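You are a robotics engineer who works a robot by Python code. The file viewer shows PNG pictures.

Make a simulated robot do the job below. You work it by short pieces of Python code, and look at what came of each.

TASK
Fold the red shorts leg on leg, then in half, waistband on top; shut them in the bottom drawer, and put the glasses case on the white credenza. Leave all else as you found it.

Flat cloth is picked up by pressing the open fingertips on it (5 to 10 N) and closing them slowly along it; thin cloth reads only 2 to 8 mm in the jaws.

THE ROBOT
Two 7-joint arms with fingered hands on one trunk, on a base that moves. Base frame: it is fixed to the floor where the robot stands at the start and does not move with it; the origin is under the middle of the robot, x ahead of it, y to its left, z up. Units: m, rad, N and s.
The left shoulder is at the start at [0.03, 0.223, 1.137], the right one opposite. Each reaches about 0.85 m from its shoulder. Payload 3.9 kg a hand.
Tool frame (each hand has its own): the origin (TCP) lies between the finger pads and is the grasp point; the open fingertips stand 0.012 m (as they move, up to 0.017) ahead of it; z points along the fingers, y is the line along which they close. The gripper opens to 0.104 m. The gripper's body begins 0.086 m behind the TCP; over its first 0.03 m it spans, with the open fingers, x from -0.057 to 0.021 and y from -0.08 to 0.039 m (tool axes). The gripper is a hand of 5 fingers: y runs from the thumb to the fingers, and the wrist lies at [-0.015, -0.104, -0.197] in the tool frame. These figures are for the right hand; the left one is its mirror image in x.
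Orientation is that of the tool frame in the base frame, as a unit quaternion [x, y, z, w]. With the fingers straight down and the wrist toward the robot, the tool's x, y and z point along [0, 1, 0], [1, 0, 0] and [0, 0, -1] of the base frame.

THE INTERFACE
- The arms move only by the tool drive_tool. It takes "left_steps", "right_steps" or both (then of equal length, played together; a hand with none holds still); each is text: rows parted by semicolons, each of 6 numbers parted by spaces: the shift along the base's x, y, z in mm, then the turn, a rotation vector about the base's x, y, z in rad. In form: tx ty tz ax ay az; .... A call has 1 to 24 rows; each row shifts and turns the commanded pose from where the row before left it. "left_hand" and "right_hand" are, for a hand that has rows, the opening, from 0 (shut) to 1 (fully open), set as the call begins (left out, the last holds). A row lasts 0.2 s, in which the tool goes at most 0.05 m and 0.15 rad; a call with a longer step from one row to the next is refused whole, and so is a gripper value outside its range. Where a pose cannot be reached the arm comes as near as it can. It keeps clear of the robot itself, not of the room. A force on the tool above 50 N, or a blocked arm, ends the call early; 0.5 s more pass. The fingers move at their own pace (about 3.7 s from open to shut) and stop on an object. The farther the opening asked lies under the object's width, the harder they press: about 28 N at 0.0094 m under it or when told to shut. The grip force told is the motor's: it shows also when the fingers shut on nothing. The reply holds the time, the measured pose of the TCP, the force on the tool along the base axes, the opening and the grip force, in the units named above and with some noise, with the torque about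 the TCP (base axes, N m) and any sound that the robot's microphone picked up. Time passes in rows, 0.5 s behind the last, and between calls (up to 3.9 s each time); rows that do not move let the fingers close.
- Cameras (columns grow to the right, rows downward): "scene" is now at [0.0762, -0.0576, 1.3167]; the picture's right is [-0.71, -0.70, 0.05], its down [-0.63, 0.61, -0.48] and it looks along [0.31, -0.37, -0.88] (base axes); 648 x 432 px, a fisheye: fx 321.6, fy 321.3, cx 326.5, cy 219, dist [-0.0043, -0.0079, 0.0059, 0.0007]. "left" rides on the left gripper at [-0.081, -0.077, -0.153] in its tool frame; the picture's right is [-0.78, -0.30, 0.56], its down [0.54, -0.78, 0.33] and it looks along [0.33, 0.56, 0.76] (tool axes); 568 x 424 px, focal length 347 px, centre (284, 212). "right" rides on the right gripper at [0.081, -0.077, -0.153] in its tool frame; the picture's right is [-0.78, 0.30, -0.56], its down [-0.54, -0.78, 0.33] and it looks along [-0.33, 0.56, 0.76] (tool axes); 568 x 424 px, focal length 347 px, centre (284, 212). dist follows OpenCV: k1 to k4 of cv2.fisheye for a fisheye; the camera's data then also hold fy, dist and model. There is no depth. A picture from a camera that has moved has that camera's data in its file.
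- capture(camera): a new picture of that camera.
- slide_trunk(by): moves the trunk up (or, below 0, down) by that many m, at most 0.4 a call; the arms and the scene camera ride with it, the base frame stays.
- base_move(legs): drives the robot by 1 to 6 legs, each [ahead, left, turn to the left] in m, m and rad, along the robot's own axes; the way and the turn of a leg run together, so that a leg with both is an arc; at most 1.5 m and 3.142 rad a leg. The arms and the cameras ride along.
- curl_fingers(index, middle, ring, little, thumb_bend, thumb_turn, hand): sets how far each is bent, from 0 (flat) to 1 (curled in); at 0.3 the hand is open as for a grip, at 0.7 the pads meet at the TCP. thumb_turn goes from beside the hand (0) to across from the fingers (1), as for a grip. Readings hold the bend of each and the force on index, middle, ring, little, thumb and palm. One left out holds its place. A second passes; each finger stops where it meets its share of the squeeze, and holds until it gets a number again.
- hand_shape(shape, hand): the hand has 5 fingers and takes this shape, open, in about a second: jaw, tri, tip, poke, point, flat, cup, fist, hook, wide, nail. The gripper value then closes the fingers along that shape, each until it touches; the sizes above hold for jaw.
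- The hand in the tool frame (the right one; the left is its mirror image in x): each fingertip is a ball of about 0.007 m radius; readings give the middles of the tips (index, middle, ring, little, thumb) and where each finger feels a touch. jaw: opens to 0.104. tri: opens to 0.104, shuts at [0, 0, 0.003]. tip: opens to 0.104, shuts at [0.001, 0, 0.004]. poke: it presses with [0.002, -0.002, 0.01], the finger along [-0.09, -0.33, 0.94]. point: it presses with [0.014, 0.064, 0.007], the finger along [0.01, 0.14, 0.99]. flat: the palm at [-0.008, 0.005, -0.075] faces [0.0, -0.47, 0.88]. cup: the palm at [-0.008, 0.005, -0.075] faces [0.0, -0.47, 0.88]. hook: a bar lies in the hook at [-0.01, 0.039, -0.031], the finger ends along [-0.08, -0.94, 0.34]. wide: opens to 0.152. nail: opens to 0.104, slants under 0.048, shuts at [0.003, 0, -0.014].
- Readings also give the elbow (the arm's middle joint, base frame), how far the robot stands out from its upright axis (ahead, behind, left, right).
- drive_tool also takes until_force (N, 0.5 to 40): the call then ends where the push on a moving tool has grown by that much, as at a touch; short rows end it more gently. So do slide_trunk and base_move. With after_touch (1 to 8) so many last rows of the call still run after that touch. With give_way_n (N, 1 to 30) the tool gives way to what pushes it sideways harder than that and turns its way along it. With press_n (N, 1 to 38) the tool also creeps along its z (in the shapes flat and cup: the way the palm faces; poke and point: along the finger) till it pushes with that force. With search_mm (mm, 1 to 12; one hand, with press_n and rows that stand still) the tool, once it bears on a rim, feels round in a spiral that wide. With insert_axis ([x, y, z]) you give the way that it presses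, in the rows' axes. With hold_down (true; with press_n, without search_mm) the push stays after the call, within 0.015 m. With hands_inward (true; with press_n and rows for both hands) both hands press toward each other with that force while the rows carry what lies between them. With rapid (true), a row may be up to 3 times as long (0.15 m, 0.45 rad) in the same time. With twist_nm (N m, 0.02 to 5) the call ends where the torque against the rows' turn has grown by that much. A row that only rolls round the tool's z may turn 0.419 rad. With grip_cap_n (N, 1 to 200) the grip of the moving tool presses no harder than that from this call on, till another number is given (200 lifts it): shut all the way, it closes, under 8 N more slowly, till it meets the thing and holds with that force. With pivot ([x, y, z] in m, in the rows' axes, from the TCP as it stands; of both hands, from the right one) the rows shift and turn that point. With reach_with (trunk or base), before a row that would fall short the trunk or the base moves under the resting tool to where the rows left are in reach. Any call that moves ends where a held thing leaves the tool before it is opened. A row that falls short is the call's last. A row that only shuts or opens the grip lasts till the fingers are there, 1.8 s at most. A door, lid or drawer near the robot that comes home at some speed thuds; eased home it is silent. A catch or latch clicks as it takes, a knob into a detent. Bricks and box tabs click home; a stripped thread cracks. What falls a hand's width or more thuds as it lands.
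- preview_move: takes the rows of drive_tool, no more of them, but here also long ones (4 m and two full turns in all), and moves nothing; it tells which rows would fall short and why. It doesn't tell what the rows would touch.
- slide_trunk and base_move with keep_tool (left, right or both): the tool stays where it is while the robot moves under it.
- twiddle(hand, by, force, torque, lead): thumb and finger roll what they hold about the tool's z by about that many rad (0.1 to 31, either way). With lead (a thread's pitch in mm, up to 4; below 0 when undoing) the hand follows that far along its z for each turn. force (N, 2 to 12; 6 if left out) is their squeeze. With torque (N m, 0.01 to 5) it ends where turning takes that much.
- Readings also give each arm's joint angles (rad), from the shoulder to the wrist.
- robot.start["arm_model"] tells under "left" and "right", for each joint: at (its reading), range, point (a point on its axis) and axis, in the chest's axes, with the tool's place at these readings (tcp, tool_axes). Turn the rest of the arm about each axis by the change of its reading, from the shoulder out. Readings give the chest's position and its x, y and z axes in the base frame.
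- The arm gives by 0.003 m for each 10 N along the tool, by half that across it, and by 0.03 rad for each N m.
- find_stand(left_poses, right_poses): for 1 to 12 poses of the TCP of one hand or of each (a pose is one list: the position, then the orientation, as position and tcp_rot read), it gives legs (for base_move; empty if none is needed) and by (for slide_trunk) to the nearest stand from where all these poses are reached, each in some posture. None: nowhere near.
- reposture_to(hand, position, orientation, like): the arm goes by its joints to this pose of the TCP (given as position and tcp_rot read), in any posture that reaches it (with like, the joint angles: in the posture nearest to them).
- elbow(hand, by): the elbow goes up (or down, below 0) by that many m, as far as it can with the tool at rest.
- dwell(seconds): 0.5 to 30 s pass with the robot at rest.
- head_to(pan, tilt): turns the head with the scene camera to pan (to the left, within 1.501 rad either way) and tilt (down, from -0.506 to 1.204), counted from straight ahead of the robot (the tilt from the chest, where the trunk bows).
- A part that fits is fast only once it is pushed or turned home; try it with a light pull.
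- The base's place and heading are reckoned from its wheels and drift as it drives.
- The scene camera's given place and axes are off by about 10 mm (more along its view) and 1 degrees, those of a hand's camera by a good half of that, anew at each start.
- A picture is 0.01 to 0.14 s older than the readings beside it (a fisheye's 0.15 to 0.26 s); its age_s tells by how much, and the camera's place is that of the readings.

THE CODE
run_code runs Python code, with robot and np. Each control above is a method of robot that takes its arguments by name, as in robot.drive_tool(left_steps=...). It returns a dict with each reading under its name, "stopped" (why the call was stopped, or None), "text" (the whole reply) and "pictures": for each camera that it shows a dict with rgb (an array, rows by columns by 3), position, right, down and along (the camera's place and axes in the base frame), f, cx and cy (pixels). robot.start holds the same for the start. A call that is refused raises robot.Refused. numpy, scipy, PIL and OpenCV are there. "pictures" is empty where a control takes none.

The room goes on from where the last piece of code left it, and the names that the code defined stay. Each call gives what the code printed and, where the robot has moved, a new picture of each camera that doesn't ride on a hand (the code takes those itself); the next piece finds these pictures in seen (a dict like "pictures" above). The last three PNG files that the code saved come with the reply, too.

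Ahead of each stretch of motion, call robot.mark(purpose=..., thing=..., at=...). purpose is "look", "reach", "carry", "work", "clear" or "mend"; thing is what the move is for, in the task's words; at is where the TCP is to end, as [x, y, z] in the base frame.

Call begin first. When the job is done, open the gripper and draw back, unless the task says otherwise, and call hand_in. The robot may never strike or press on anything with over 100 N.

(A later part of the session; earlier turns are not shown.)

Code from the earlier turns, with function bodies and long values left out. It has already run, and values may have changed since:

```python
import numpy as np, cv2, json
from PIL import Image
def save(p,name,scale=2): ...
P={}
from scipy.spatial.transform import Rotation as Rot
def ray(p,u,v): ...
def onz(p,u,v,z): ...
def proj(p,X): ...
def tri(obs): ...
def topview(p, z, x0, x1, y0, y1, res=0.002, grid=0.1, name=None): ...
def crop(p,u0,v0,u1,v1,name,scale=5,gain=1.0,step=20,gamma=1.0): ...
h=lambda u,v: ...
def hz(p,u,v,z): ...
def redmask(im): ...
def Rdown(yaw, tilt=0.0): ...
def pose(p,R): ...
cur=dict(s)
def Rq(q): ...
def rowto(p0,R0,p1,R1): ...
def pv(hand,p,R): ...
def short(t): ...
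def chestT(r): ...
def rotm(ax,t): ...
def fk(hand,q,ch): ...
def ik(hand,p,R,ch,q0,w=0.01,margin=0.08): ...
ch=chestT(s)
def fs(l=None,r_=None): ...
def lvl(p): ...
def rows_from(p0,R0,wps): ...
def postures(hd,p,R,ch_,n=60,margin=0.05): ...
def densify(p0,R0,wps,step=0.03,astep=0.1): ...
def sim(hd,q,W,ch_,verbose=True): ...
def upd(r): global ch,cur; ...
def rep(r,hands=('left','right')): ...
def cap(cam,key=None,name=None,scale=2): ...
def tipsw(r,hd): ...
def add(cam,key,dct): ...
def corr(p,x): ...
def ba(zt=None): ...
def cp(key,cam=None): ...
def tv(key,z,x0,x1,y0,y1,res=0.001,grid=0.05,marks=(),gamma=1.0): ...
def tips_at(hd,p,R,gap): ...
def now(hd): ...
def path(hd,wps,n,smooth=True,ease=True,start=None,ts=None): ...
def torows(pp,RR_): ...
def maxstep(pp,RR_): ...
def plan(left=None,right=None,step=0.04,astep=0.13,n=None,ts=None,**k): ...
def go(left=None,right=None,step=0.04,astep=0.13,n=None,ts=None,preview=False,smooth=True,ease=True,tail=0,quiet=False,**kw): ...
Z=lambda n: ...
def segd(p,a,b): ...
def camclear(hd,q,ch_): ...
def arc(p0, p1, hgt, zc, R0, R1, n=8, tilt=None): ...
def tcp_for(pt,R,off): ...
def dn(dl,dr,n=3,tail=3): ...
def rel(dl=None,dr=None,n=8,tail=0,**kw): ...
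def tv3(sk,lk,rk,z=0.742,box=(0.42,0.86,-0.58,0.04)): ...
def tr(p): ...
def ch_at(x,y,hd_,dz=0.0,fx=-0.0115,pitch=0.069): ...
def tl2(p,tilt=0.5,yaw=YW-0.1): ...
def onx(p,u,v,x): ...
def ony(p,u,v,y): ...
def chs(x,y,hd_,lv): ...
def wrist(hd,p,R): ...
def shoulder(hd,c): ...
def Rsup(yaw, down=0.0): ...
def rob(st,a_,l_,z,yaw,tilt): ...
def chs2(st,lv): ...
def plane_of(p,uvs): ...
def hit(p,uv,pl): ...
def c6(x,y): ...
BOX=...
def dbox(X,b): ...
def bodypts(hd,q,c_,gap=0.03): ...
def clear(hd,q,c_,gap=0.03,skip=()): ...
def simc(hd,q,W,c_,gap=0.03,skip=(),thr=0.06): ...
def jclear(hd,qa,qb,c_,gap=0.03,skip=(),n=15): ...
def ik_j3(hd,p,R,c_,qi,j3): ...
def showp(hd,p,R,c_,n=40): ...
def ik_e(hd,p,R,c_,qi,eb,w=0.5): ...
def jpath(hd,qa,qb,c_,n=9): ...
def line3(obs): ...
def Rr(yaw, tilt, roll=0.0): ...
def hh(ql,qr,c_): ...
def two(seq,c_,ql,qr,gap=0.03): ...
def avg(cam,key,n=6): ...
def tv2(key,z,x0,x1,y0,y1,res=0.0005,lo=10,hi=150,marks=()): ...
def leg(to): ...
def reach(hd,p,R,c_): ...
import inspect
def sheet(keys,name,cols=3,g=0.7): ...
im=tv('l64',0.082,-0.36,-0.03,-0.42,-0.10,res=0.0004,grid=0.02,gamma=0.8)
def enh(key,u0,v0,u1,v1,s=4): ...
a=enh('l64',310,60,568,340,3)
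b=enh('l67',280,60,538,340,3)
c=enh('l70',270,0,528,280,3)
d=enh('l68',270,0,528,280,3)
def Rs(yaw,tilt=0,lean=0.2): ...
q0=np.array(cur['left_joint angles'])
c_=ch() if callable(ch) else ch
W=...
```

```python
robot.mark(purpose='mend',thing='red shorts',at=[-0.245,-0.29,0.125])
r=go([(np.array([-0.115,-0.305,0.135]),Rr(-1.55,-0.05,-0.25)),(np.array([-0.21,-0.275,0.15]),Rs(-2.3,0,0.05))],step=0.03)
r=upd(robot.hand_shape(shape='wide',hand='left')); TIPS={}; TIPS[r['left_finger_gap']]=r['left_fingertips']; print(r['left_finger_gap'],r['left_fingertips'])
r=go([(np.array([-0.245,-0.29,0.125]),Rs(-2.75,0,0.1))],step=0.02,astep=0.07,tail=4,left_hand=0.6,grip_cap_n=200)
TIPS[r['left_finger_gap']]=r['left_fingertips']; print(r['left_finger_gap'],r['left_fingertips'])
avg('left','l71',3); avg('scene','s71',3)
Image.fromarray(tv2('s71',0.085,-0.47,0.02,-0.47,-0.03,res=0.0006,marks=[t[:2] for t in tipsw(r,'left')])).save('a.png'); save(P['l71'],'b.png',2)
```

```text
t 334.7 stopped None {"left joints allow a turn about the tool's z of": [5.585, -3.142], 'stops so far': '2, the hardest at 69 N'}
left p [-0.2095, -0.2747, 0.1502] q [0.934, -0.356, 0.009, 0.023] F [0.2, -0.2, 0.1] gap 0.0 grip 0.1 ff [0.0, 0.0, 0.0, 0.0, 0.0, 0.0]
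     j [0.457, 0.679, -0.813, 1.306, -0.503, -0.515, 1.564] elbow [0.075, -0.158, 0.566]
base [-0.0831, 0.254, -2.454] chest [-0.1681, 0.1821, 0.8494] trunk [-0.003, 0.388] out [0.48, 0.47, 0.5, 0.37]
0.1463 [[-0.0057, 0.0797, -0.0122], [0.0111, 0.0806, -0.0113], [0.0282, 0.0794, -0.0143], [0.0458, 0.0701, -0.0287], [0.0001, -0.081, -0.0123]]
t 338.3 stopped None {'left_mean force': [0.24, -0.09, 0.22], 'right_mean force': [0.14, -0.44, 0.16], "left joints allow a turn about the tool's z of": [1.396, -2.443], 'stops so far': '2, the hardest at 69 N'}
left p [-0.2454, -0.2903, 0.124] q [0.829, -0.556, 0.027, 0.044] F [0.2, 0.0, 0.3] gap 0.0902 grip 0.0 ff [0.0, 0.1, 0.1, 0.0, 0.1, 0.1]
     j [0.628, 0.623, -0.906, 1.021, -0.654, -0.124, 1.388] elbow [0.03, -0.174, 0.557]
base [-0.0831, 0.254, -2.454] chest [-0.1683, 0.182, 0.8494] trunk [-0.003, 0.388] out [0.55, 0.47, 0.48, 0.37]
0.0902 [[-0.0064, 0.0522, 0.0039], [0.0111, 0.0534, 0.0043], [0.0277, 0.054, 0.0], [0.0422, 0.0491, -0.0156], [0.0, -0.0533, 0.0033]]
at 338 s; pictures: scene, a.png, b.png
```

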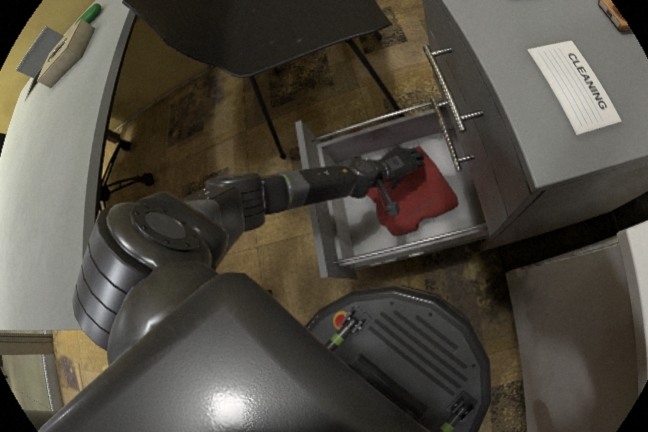

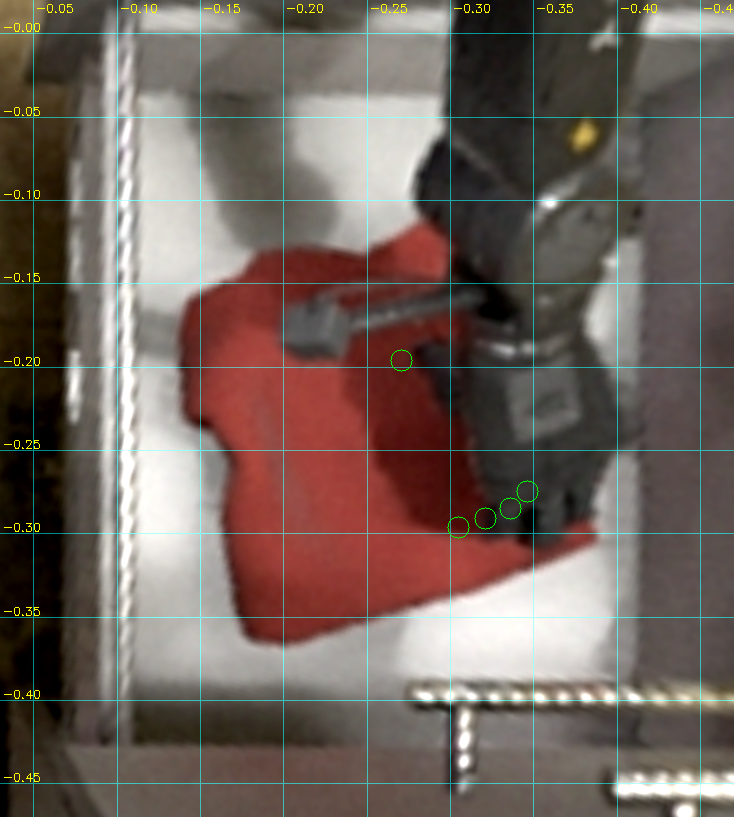

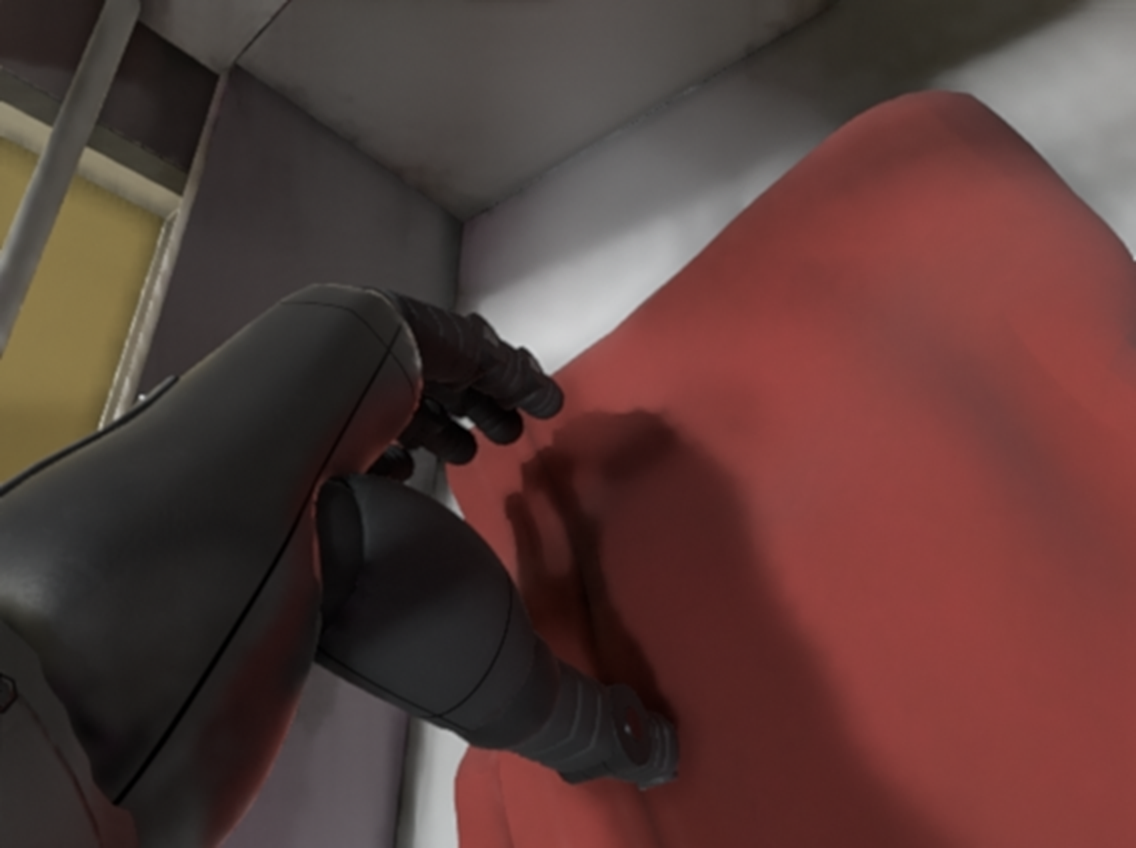

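```python
robot.mark(purpose='mend',thing='red shorts',at=[-0.245,-0.29,0.09])
r=go([(np.array([-0.245,-0.29,0.108]),Rs(-2.75,-0.06,0.1)),(np.array([-0.245,-0.29,0.080]),Rs(-2.75,-0.06,0.1))],step=0.004,ease=False,until_force=3)
print(tipsw(r,'left').round(4)); print(r.get('left_touch'))
```

```text
t 341.1 stopped stopped in row 11 (left hand): the force on the tool changed by as much as was asked; the commanded pose now lies on the row's line, as far along as the tool got {"left joints allow a turn about the tool's z of": [0.873, -1.92], 'stops so far': '2, the hardest at 69 N', 'stopped in row 11 (left hand)': "the force on the tool changed by as much as was asked; the commanded pose now lies on the row's line, as far along as the tool got"}
left p [-0.2449, -0.2894, 0.0976] q [0.83, -0.556, 0.045, 0.013] F [-0.2, -0.2, 2.9] gap 0.0902 grip 0.0 ff [0.0, 0.1, 0.0, 0.0, 0.1, 0.0]
     j [0.724, 0.559, -1.019, 0.85, -0.571, -0.091, 1.374] elbow [-0.002, -0.176, 0.551]
base [-0.0831, 0.254, -2.454] chest [-0.1684, 0.1822, 0.8494] trunk [-0.003, 0.388] out [0.55, 0.47, 0.46, 0.37]
[[-0.2953 -0.3037  0.0917]
 [-0.2898 -0.3203  0.0928]
 [-0.2843 -0.3355  0.0985]
 [-0.2753 -0.3459  0.1155]
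 [-0.1956 -0.2692  0.096 ]]
None
at 341 s; pictures: scene
```

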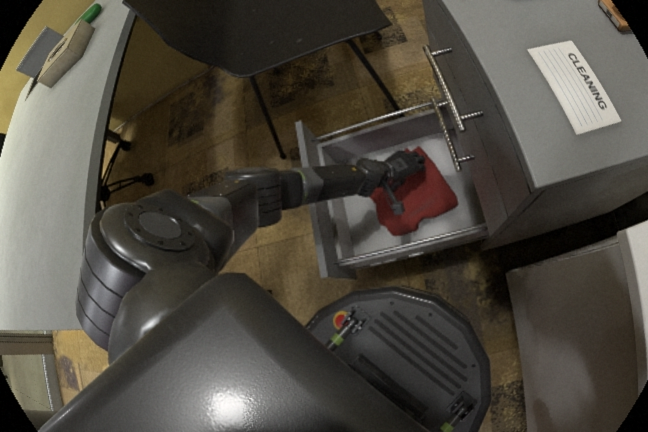

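```python
print(cur['left_wrist_torque'])
robot.mark(purpose='mend',thing='red shorts',at=[-0.325,-0.252,0.095])
p,R=now('left')
r=go([(np.array([-0.322,-0.254,p[2]]),Rs(-3.0,-0.04,0.1))],step=0.008,press_n=3)
print(tipsw(r,'left').round(4),r['left_wrist_torque'])
avg('left','l72',3); avg('scene','s72',3)
Image.fromarray(tv2('s72',0.085,-0.47,0.02,-0.47,-0.03,res=0.0006,marks=[t[:2] for t in tipsw(r,'left')])).save('a.png'); save(P['l72'],'b.png',2)
```

```text
[0.08, -0.09, -0.01]
t 344.3 stopped None {"left joints allow a turn about the tool's z of": [0.524, -1.571], 'stops so far': '2, the hardest at 69 N'}
left p [-0.3204, -0.2555, 0.095] q [0.756, -0.652, 0.048, 0.022] F [2.0, -1.0, 4.4] gap 0.0902 grip 0.0 ff [0.1, 0.0, 0.1, 0.1, 0.1, 0.1]
     j [0.902, 0.44, -1.269, 0.724, -0.538, -0.026, 1.316] elbow [-0.065, -0.18, 0.548]
base [-0.0831, 0.254, -2.454] chest [-0.1686, 0.1824, 0.8494] trunk [-0.003, 0.388] out [0.59, 0.47, 0.41, 0.37]
[[-0.3728 -0.2573  0.0889]
 [-0.3714 -0.2748  0.0903]
 [-0.3698 -0.2908  0.0962]
 [-0.3641 -0.3027  0.112 ]
 [-0.2673 -0.2476  0.0935]] [0.04, -0.19, -0.06]
at 344 s; pictures: scene, a.png, b.png
```

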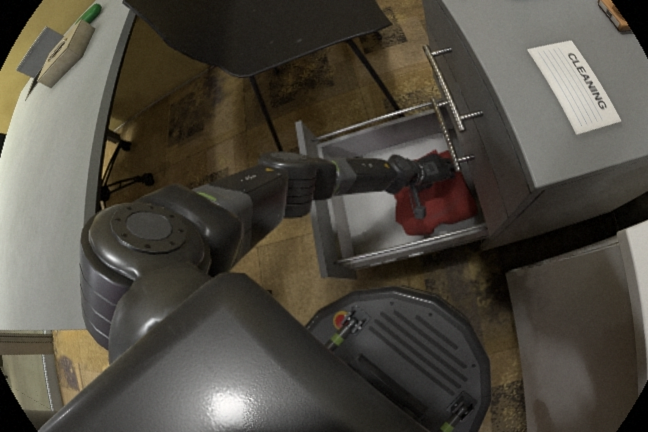

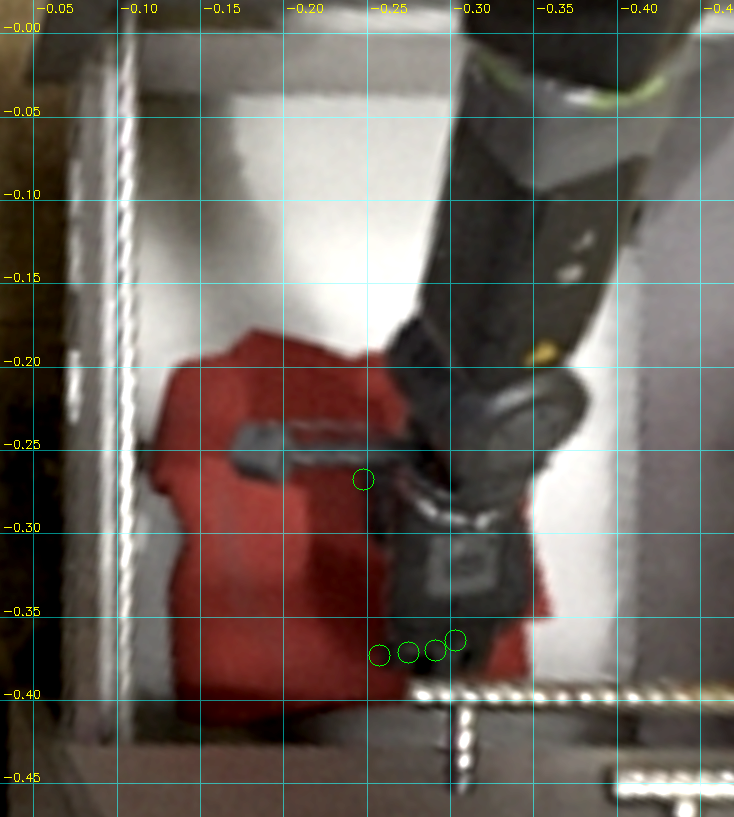

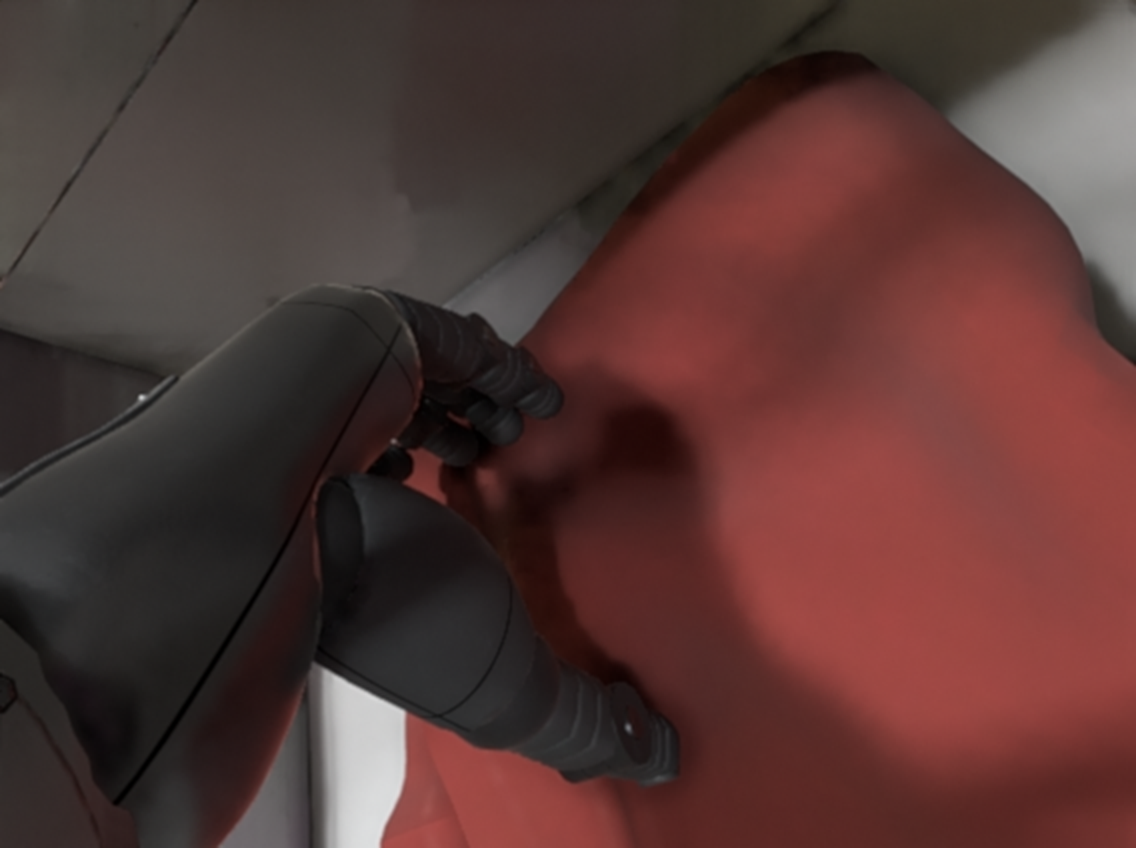

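```python
robot.mark(purpose='mend',thing='red shorts',at=[-0.228,-0.30,0.122])
r=go([(np.array([-0.318,-0.256,0.125]),Rs(-3.0,-0.02,0.1)),(np.array([-0.275,-0.28,0.135]),Rs(-3.03,0,0.15)),(np.array([-0.228,-0.30,0.122]),Rs(-3.05,0,0.2))],step=0.02)
print(tipsw(r,'left').round(4))
avg('left','l73',5); avg('scene','s73',3)
Image.fromarray(tv2('s73',0.085,-0.47,0.02,-0.47,-0.03,res=0.0006,marks=[t[:2] for t in tipsw(r,'left')])).save('a.png'); save(P['l73'],'b.png',2)
Image.fromarray(tv('l73',0.079,-0.42,-0.12,-0.40,-0.12,res=0.0003,grid=0.02,gamma=0.7,marks=[t[:2] for t in tipsw(r,'left')])).save('c.png')
```

```text
t 347.0 stopped None {"left joints allow a turn about the tool's z of": [1.571, -2.967], 'stops so far': '2, the hardest at 69 N'}
left p [-0.2291, -0.2988, 0.1213] q [0.733, -0.672, 0.064, 0.077] F [-0.1, 0.0, -0.2] gap 0.0902 grip 0.0 ff [0.1, 0.0, 0.0, 0.0, 0.0, 0.0]
     j [0.604, 0.625, -0.817, 0.958, -0.742, 0.08, 1.127] elbow [0.035, -0.172, 0.557]
base [-0.0831, 0.254, -2.454] chest [-0.1682, 0.182, 0.8493] trunk [-0.003, 0.388] out [0.54, 0.47, 0.48, 0.37]
[[-0.2817 -0.2977  0.1176]
 [-0.2814 -0.315   0.1207]
 [-0.2805 -0.3304  0.1282]
 [-0.2748 -0.341   0.1449]
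 [-0.1748 -0.2956  0.1167]]
at 347 s; pictures: scene, a.png, b.png, c.png
```

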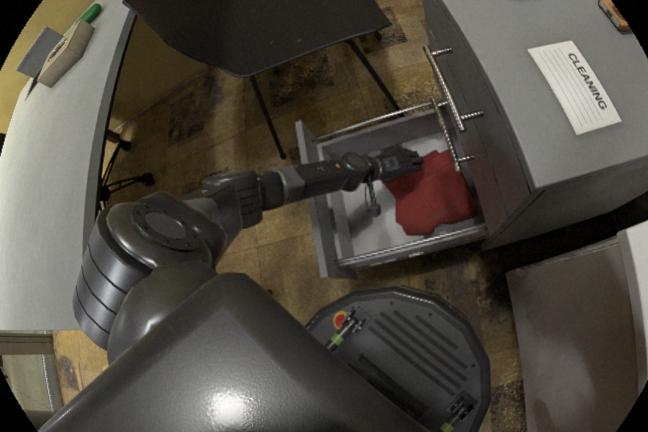

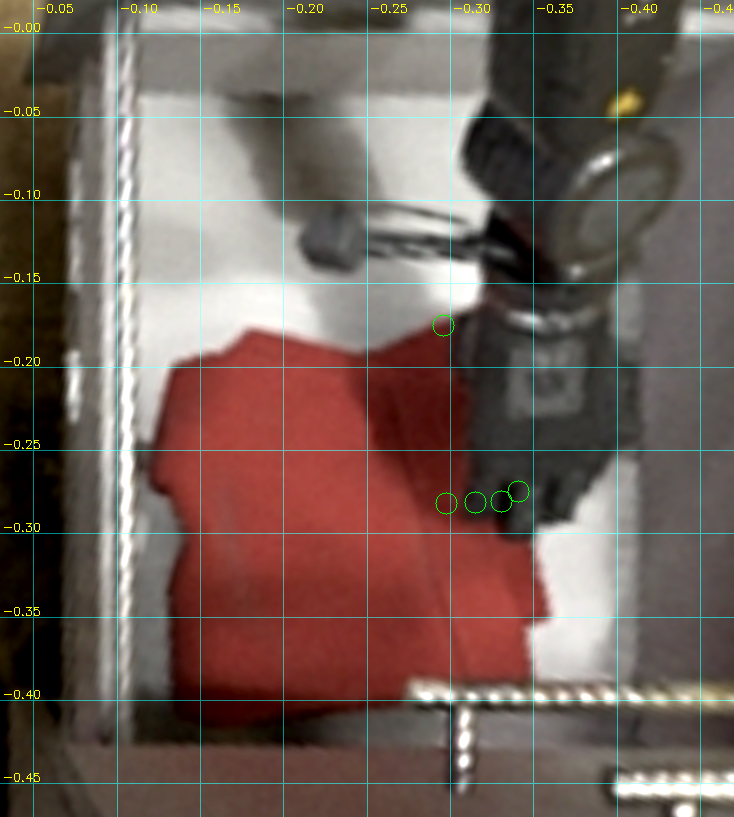

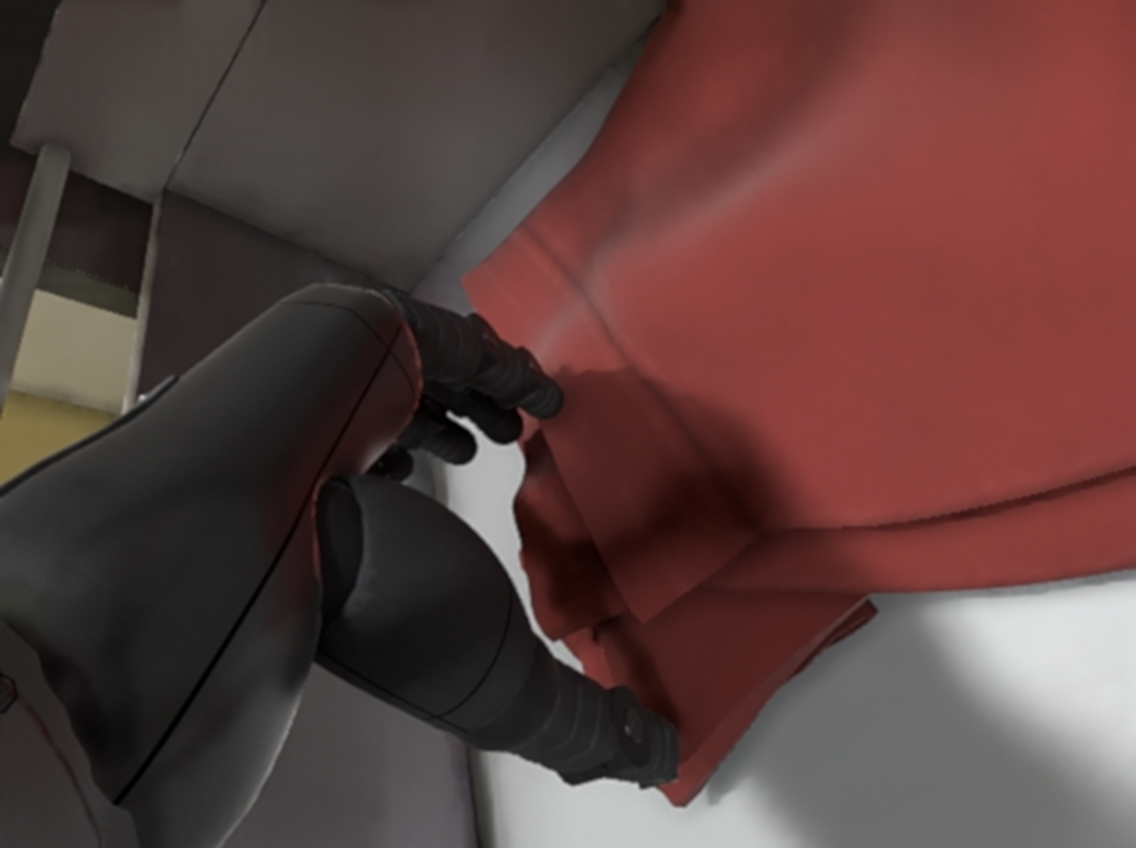

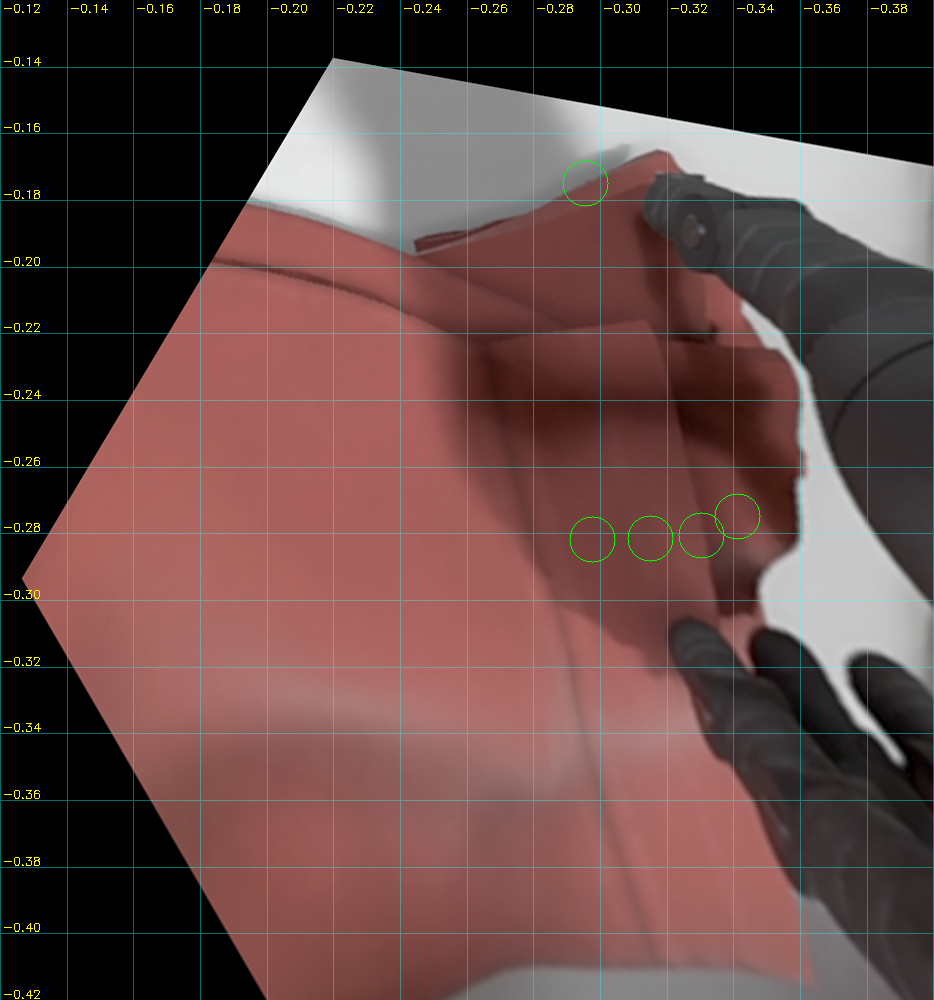

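```python
avg('left','l73',14)
crop(P['l73'],245,200,465,420,'a.png',scale=6,gain=2.0,gamma=0.8)
Image.fromarray(enh('l73',245,200,465,420,5)).save('b.png')
```

```text
at 347 s; pictures: a.png, b.png
```

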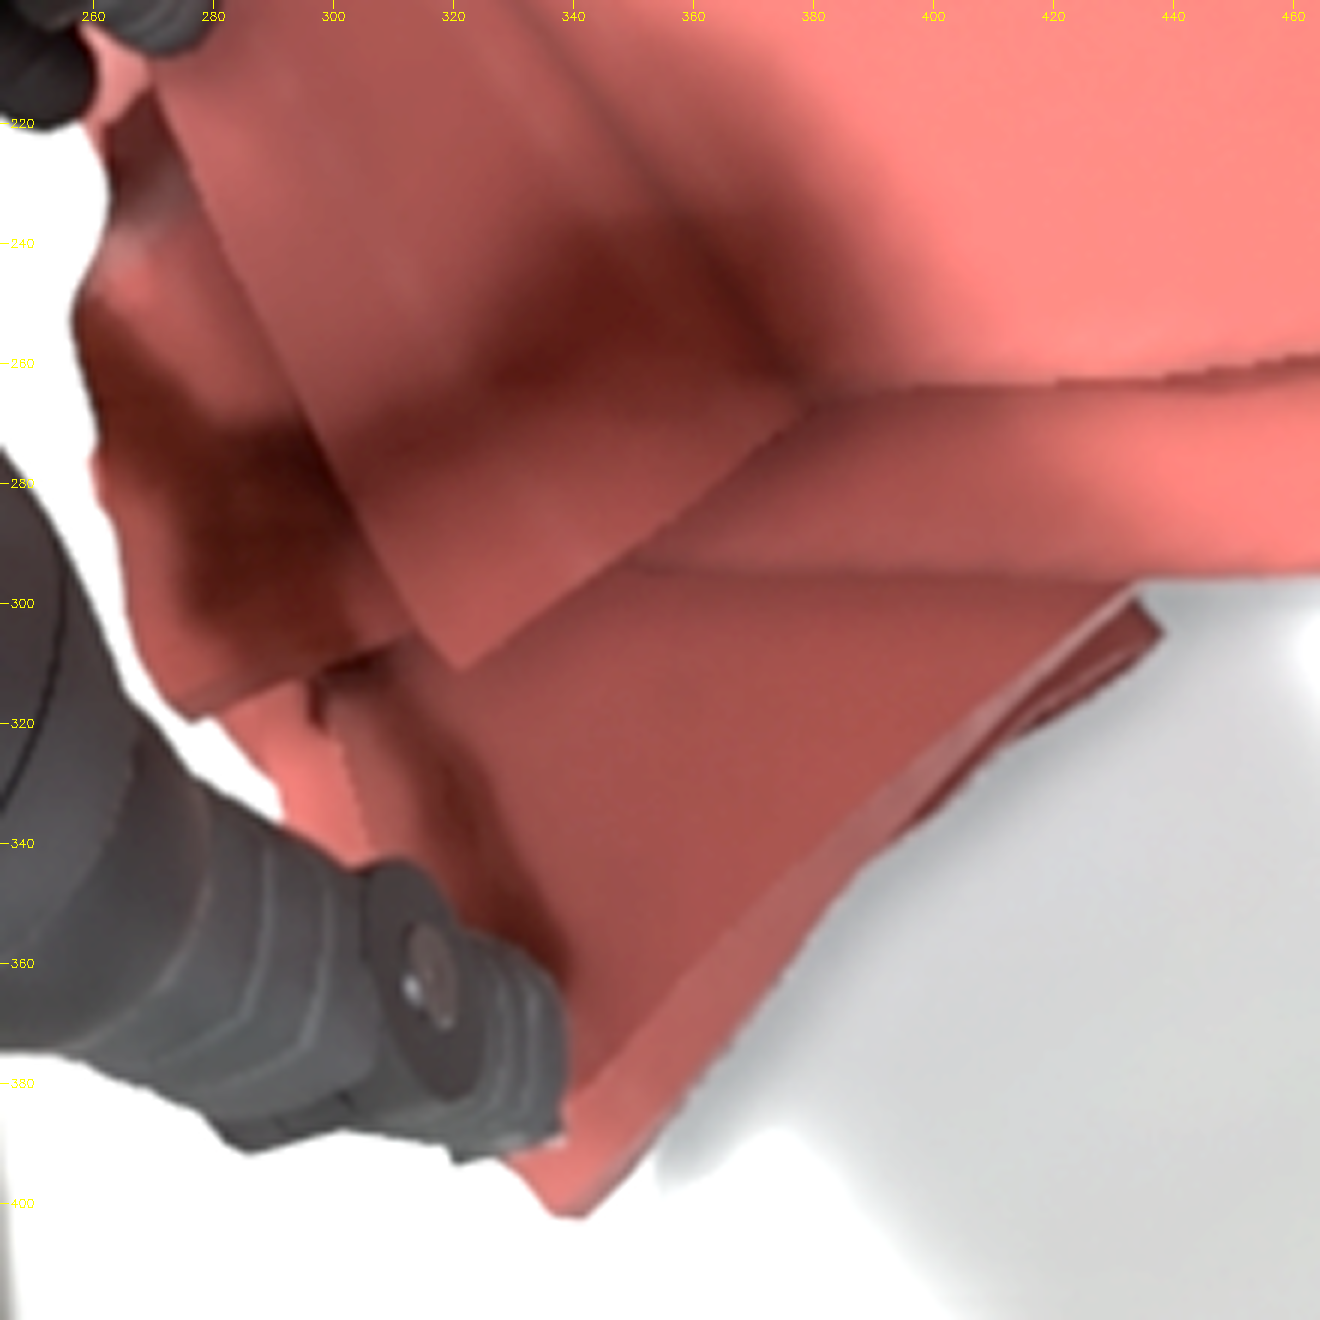

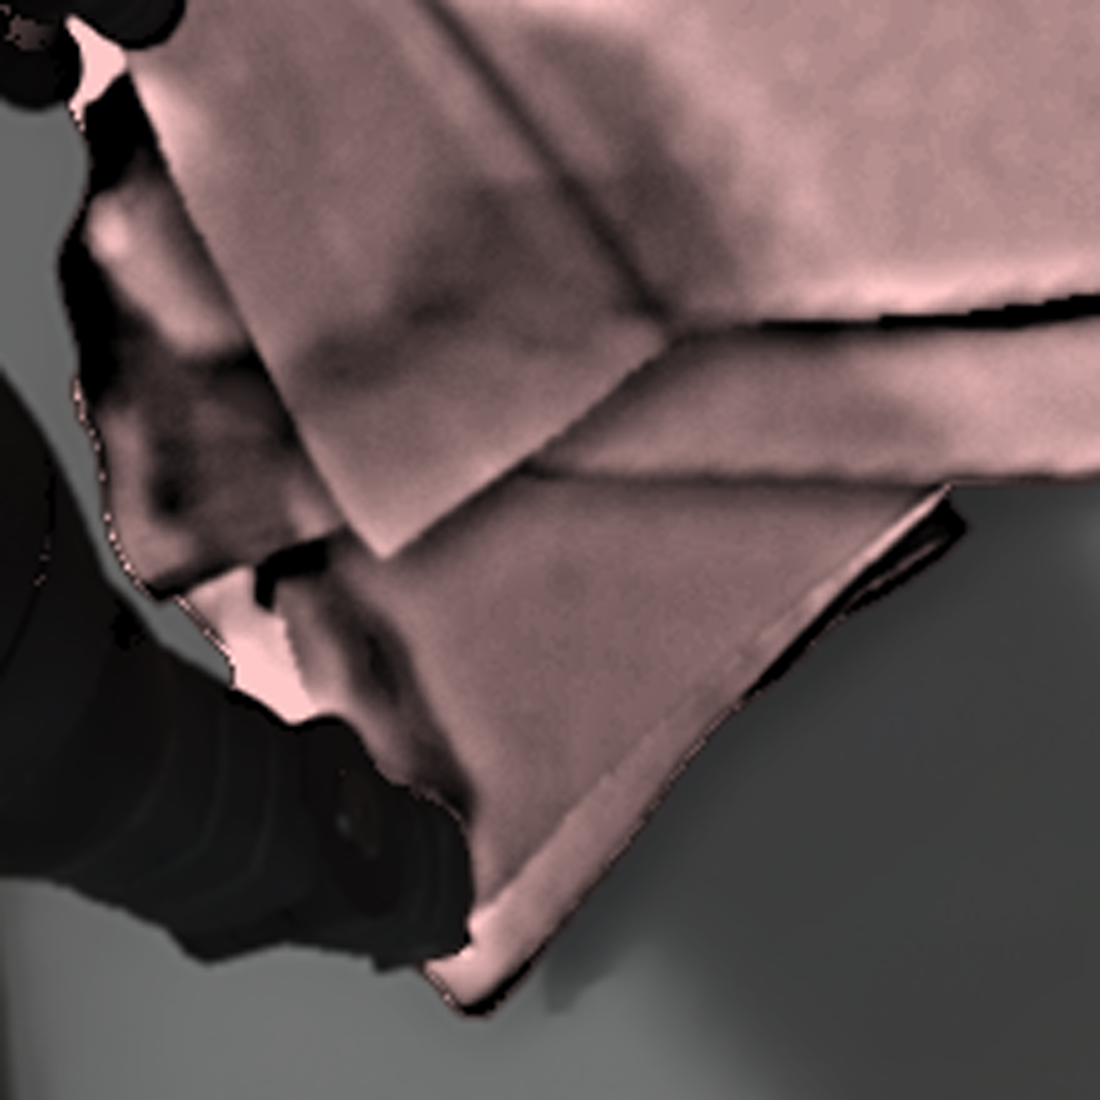

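```python
RS=Rs(-3.0,0.02,0.2)
pt=tcp_for([-0.188,-0.299,0.105],RS,[0,-0.0533,0.0033]); print(pt)
robot.mark(purpose='mend',thing='red shorts',at=[float(pt[0]),float(pt[1]),0.088])
r=go([(pt,RS)],step=0.01,astep=0.03,quiet=True)
r=go([(pt-[0,0,0.032],RS)],step=0.003,ease=False,until_force=5)
print(tipsw(r,'left').round(4),r['left_wrist_torque'])
avg('left','l74',5); save(P['l74'],'b.png',2)
```

```text
[-0.2407 -0.3055  0.1108]
t 350.1 stopped stopped in row 9 (left hand): the force on the tool changed by as much as was asked; the commanded pose now lies on the row's line, as far along as the tool got {"left joints allow a turn about the tool's z of": [0.698, -2.094], 'stops so far': '2, the hardest at 69 N', 'stopped in row 9 (left hand)': "the force on the tool changed by as much as was asked; the commanded pose now lies on the row's line, as far along as the tool got"}
left p [-0.2412, -0.3057, 0.0939] q [0.752, -0.651, 0.06, 0.085] F [0.5, 0.3, 3.3] gap 0.0908 grip 0.0 ff [0.0, 0.0, 0.0, 0.0, 0.0, 0.0]
     j [0.627, 0.435, -0.562, 0.696, -0.77, 0.215, 0.92] elbow [-0.007, -0.14, 0.531]
base [-0.0831, 0.254, -2.454] chest [-0.1683, 0.1824, 0.8494] trunk [-0.003, 0.388] out [0.56, 0.47, 0.43, 0.37]
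[[-0.2949 -0.3081  0.0913]
 [-0.2925 -0.3247  0.0946]
 [-0.2906 -0.34    0.1021]
 [-0.284  -0.3502  0.1188]
 [-0.1873 -0.2995  0.0881]] [0.02, 0.04, 0.01]
at 350 s; pictures: scene, b.png
```

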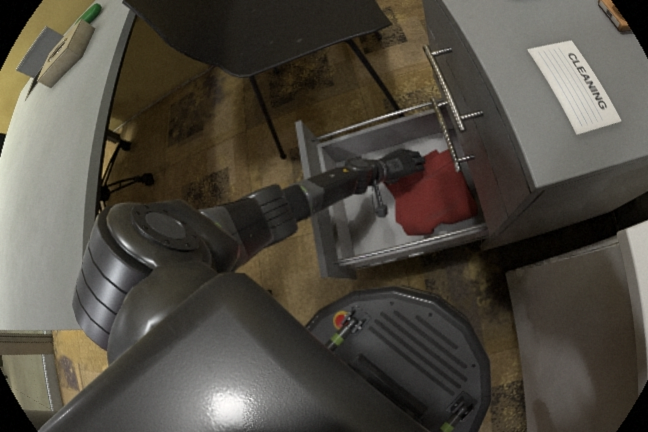

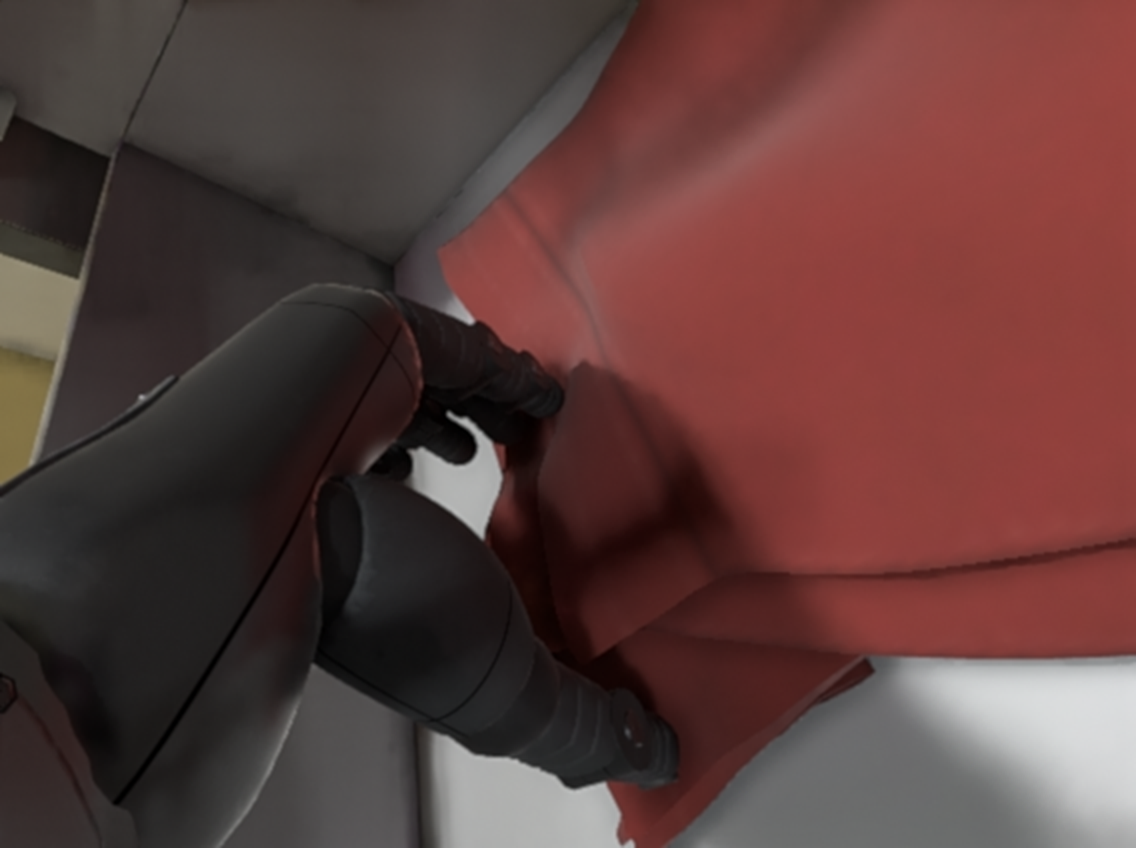

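```python
def tz(g): return 0.0072-2.1*(g-0.05)**2
def spread(val,pn=6,share=0.5,n=3):
    p,R=now('left'); g0=cur['left_finger_gap']; g1=min(val*0.152,0.148)
    d=-R[:,1]*(g1-g0)*share+R[:,2]*(tz(g0)-tz(g1))
    r=upd(robot.drive_tool(left_steps='; '.join(['%.3f %.3f %.3f 0 0 0'%tuple(d*1000/n)]*n),left_hand=val,press_n=pn))
    print(r['time'],r['stopped'],'gap',r['left_finger_gap'],'F',r['left_force'],'T',r['left_wrist_torque'],tipsw(r,'left')[[0,4]].round(4).tolist()); return r
robot.mark(purpose='mend',thing='red shorts',at=[-0.225,-0.303,0.085])
r=spread(0.7); cap('left','l75')
r=spread(0.8); avg('left','l76',4)
sheet(['l74','l75','l76'],'a.png',cols=2)
```

```text
351.2 None gap 0.1085 F [-0.8, -0.1, 2.1] T [0.01, 0.09, 0.0] [[-0.2962, -0.3086, 0.0896], [-0.171, -0.2981, 0.0865]]
352.4 None gap 0.1206 F [-1.1, 0.2, 3.0] T [-0.03, 0.16, 0.01] [[-0.294, -0.3079, 0.0903], [-0.1694, -0.2978, 0.0831]]
at 353 s; pictures: scene, a.png
```

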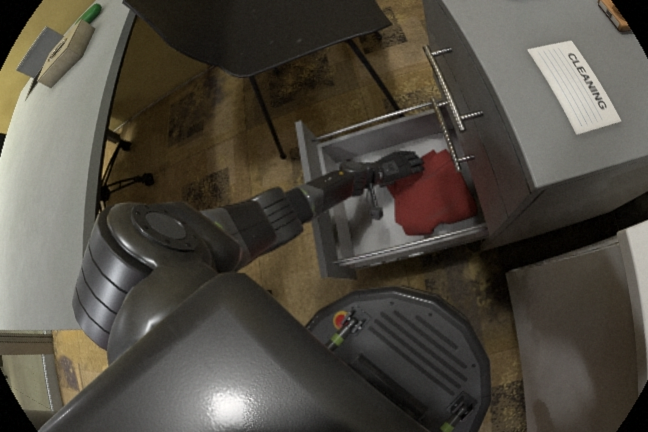

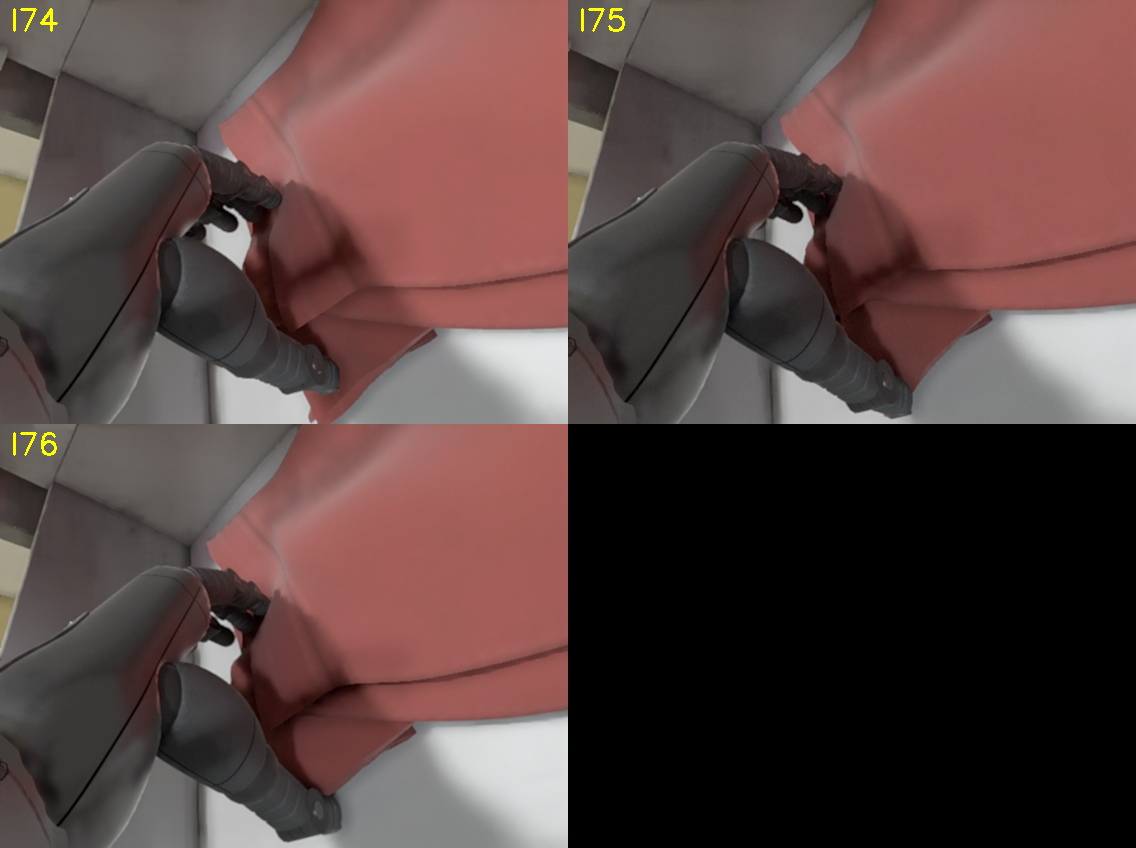

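```python
avg('left','l76',10)
print({k:cur[k] for k in ['left_position','left_finger_gap','left_fingertips','left_bend','left_force']})
crop(P['l76'],225,200,445,424,'a.png',scale=5,gain=2.0,gamma=0.8)
crop(P['l74'],245,200,465,424,'b.png',scale=5,gain=2.0,gamma=0.8)
ims=[tv(k,0.079,-0.32,-0.12,-0.38,-0.20,res=0.0003,grid=0.02,gamma=0.6) for k in ['l74','l75','l76']]
Image.fromarray(np.hstack(ims)).save('c.png'); print(P['l75']['position'],P['l76']['position'],P['l74']['position'])
```

```text
{'left_position': [-0.2287, -0.3054, 0.0856], 'left_finger_gap': 0.1206, 'left_fingertips': [[-0.006, 0.0652, -0.0024], [0.0107, 0.0628, 0.0009], [0.028, 0.0627, -0.0011], [0.0433, 0.0588, -0.0207], [0.0006, -0.0598, -0.0007]], 'left_bend': [0.27, 0.28, 0.28, 0.27, 0.11, 0.99], 'left_force': [-1.1, 0.2, 3.0]}
[-0.1666 -0.185   0.2185] [-0.1607 -0.1848  0.2143] [-0.1744 -0.185   0.2231]
at 353 s; pictures: a.png, b.png, c.png
```

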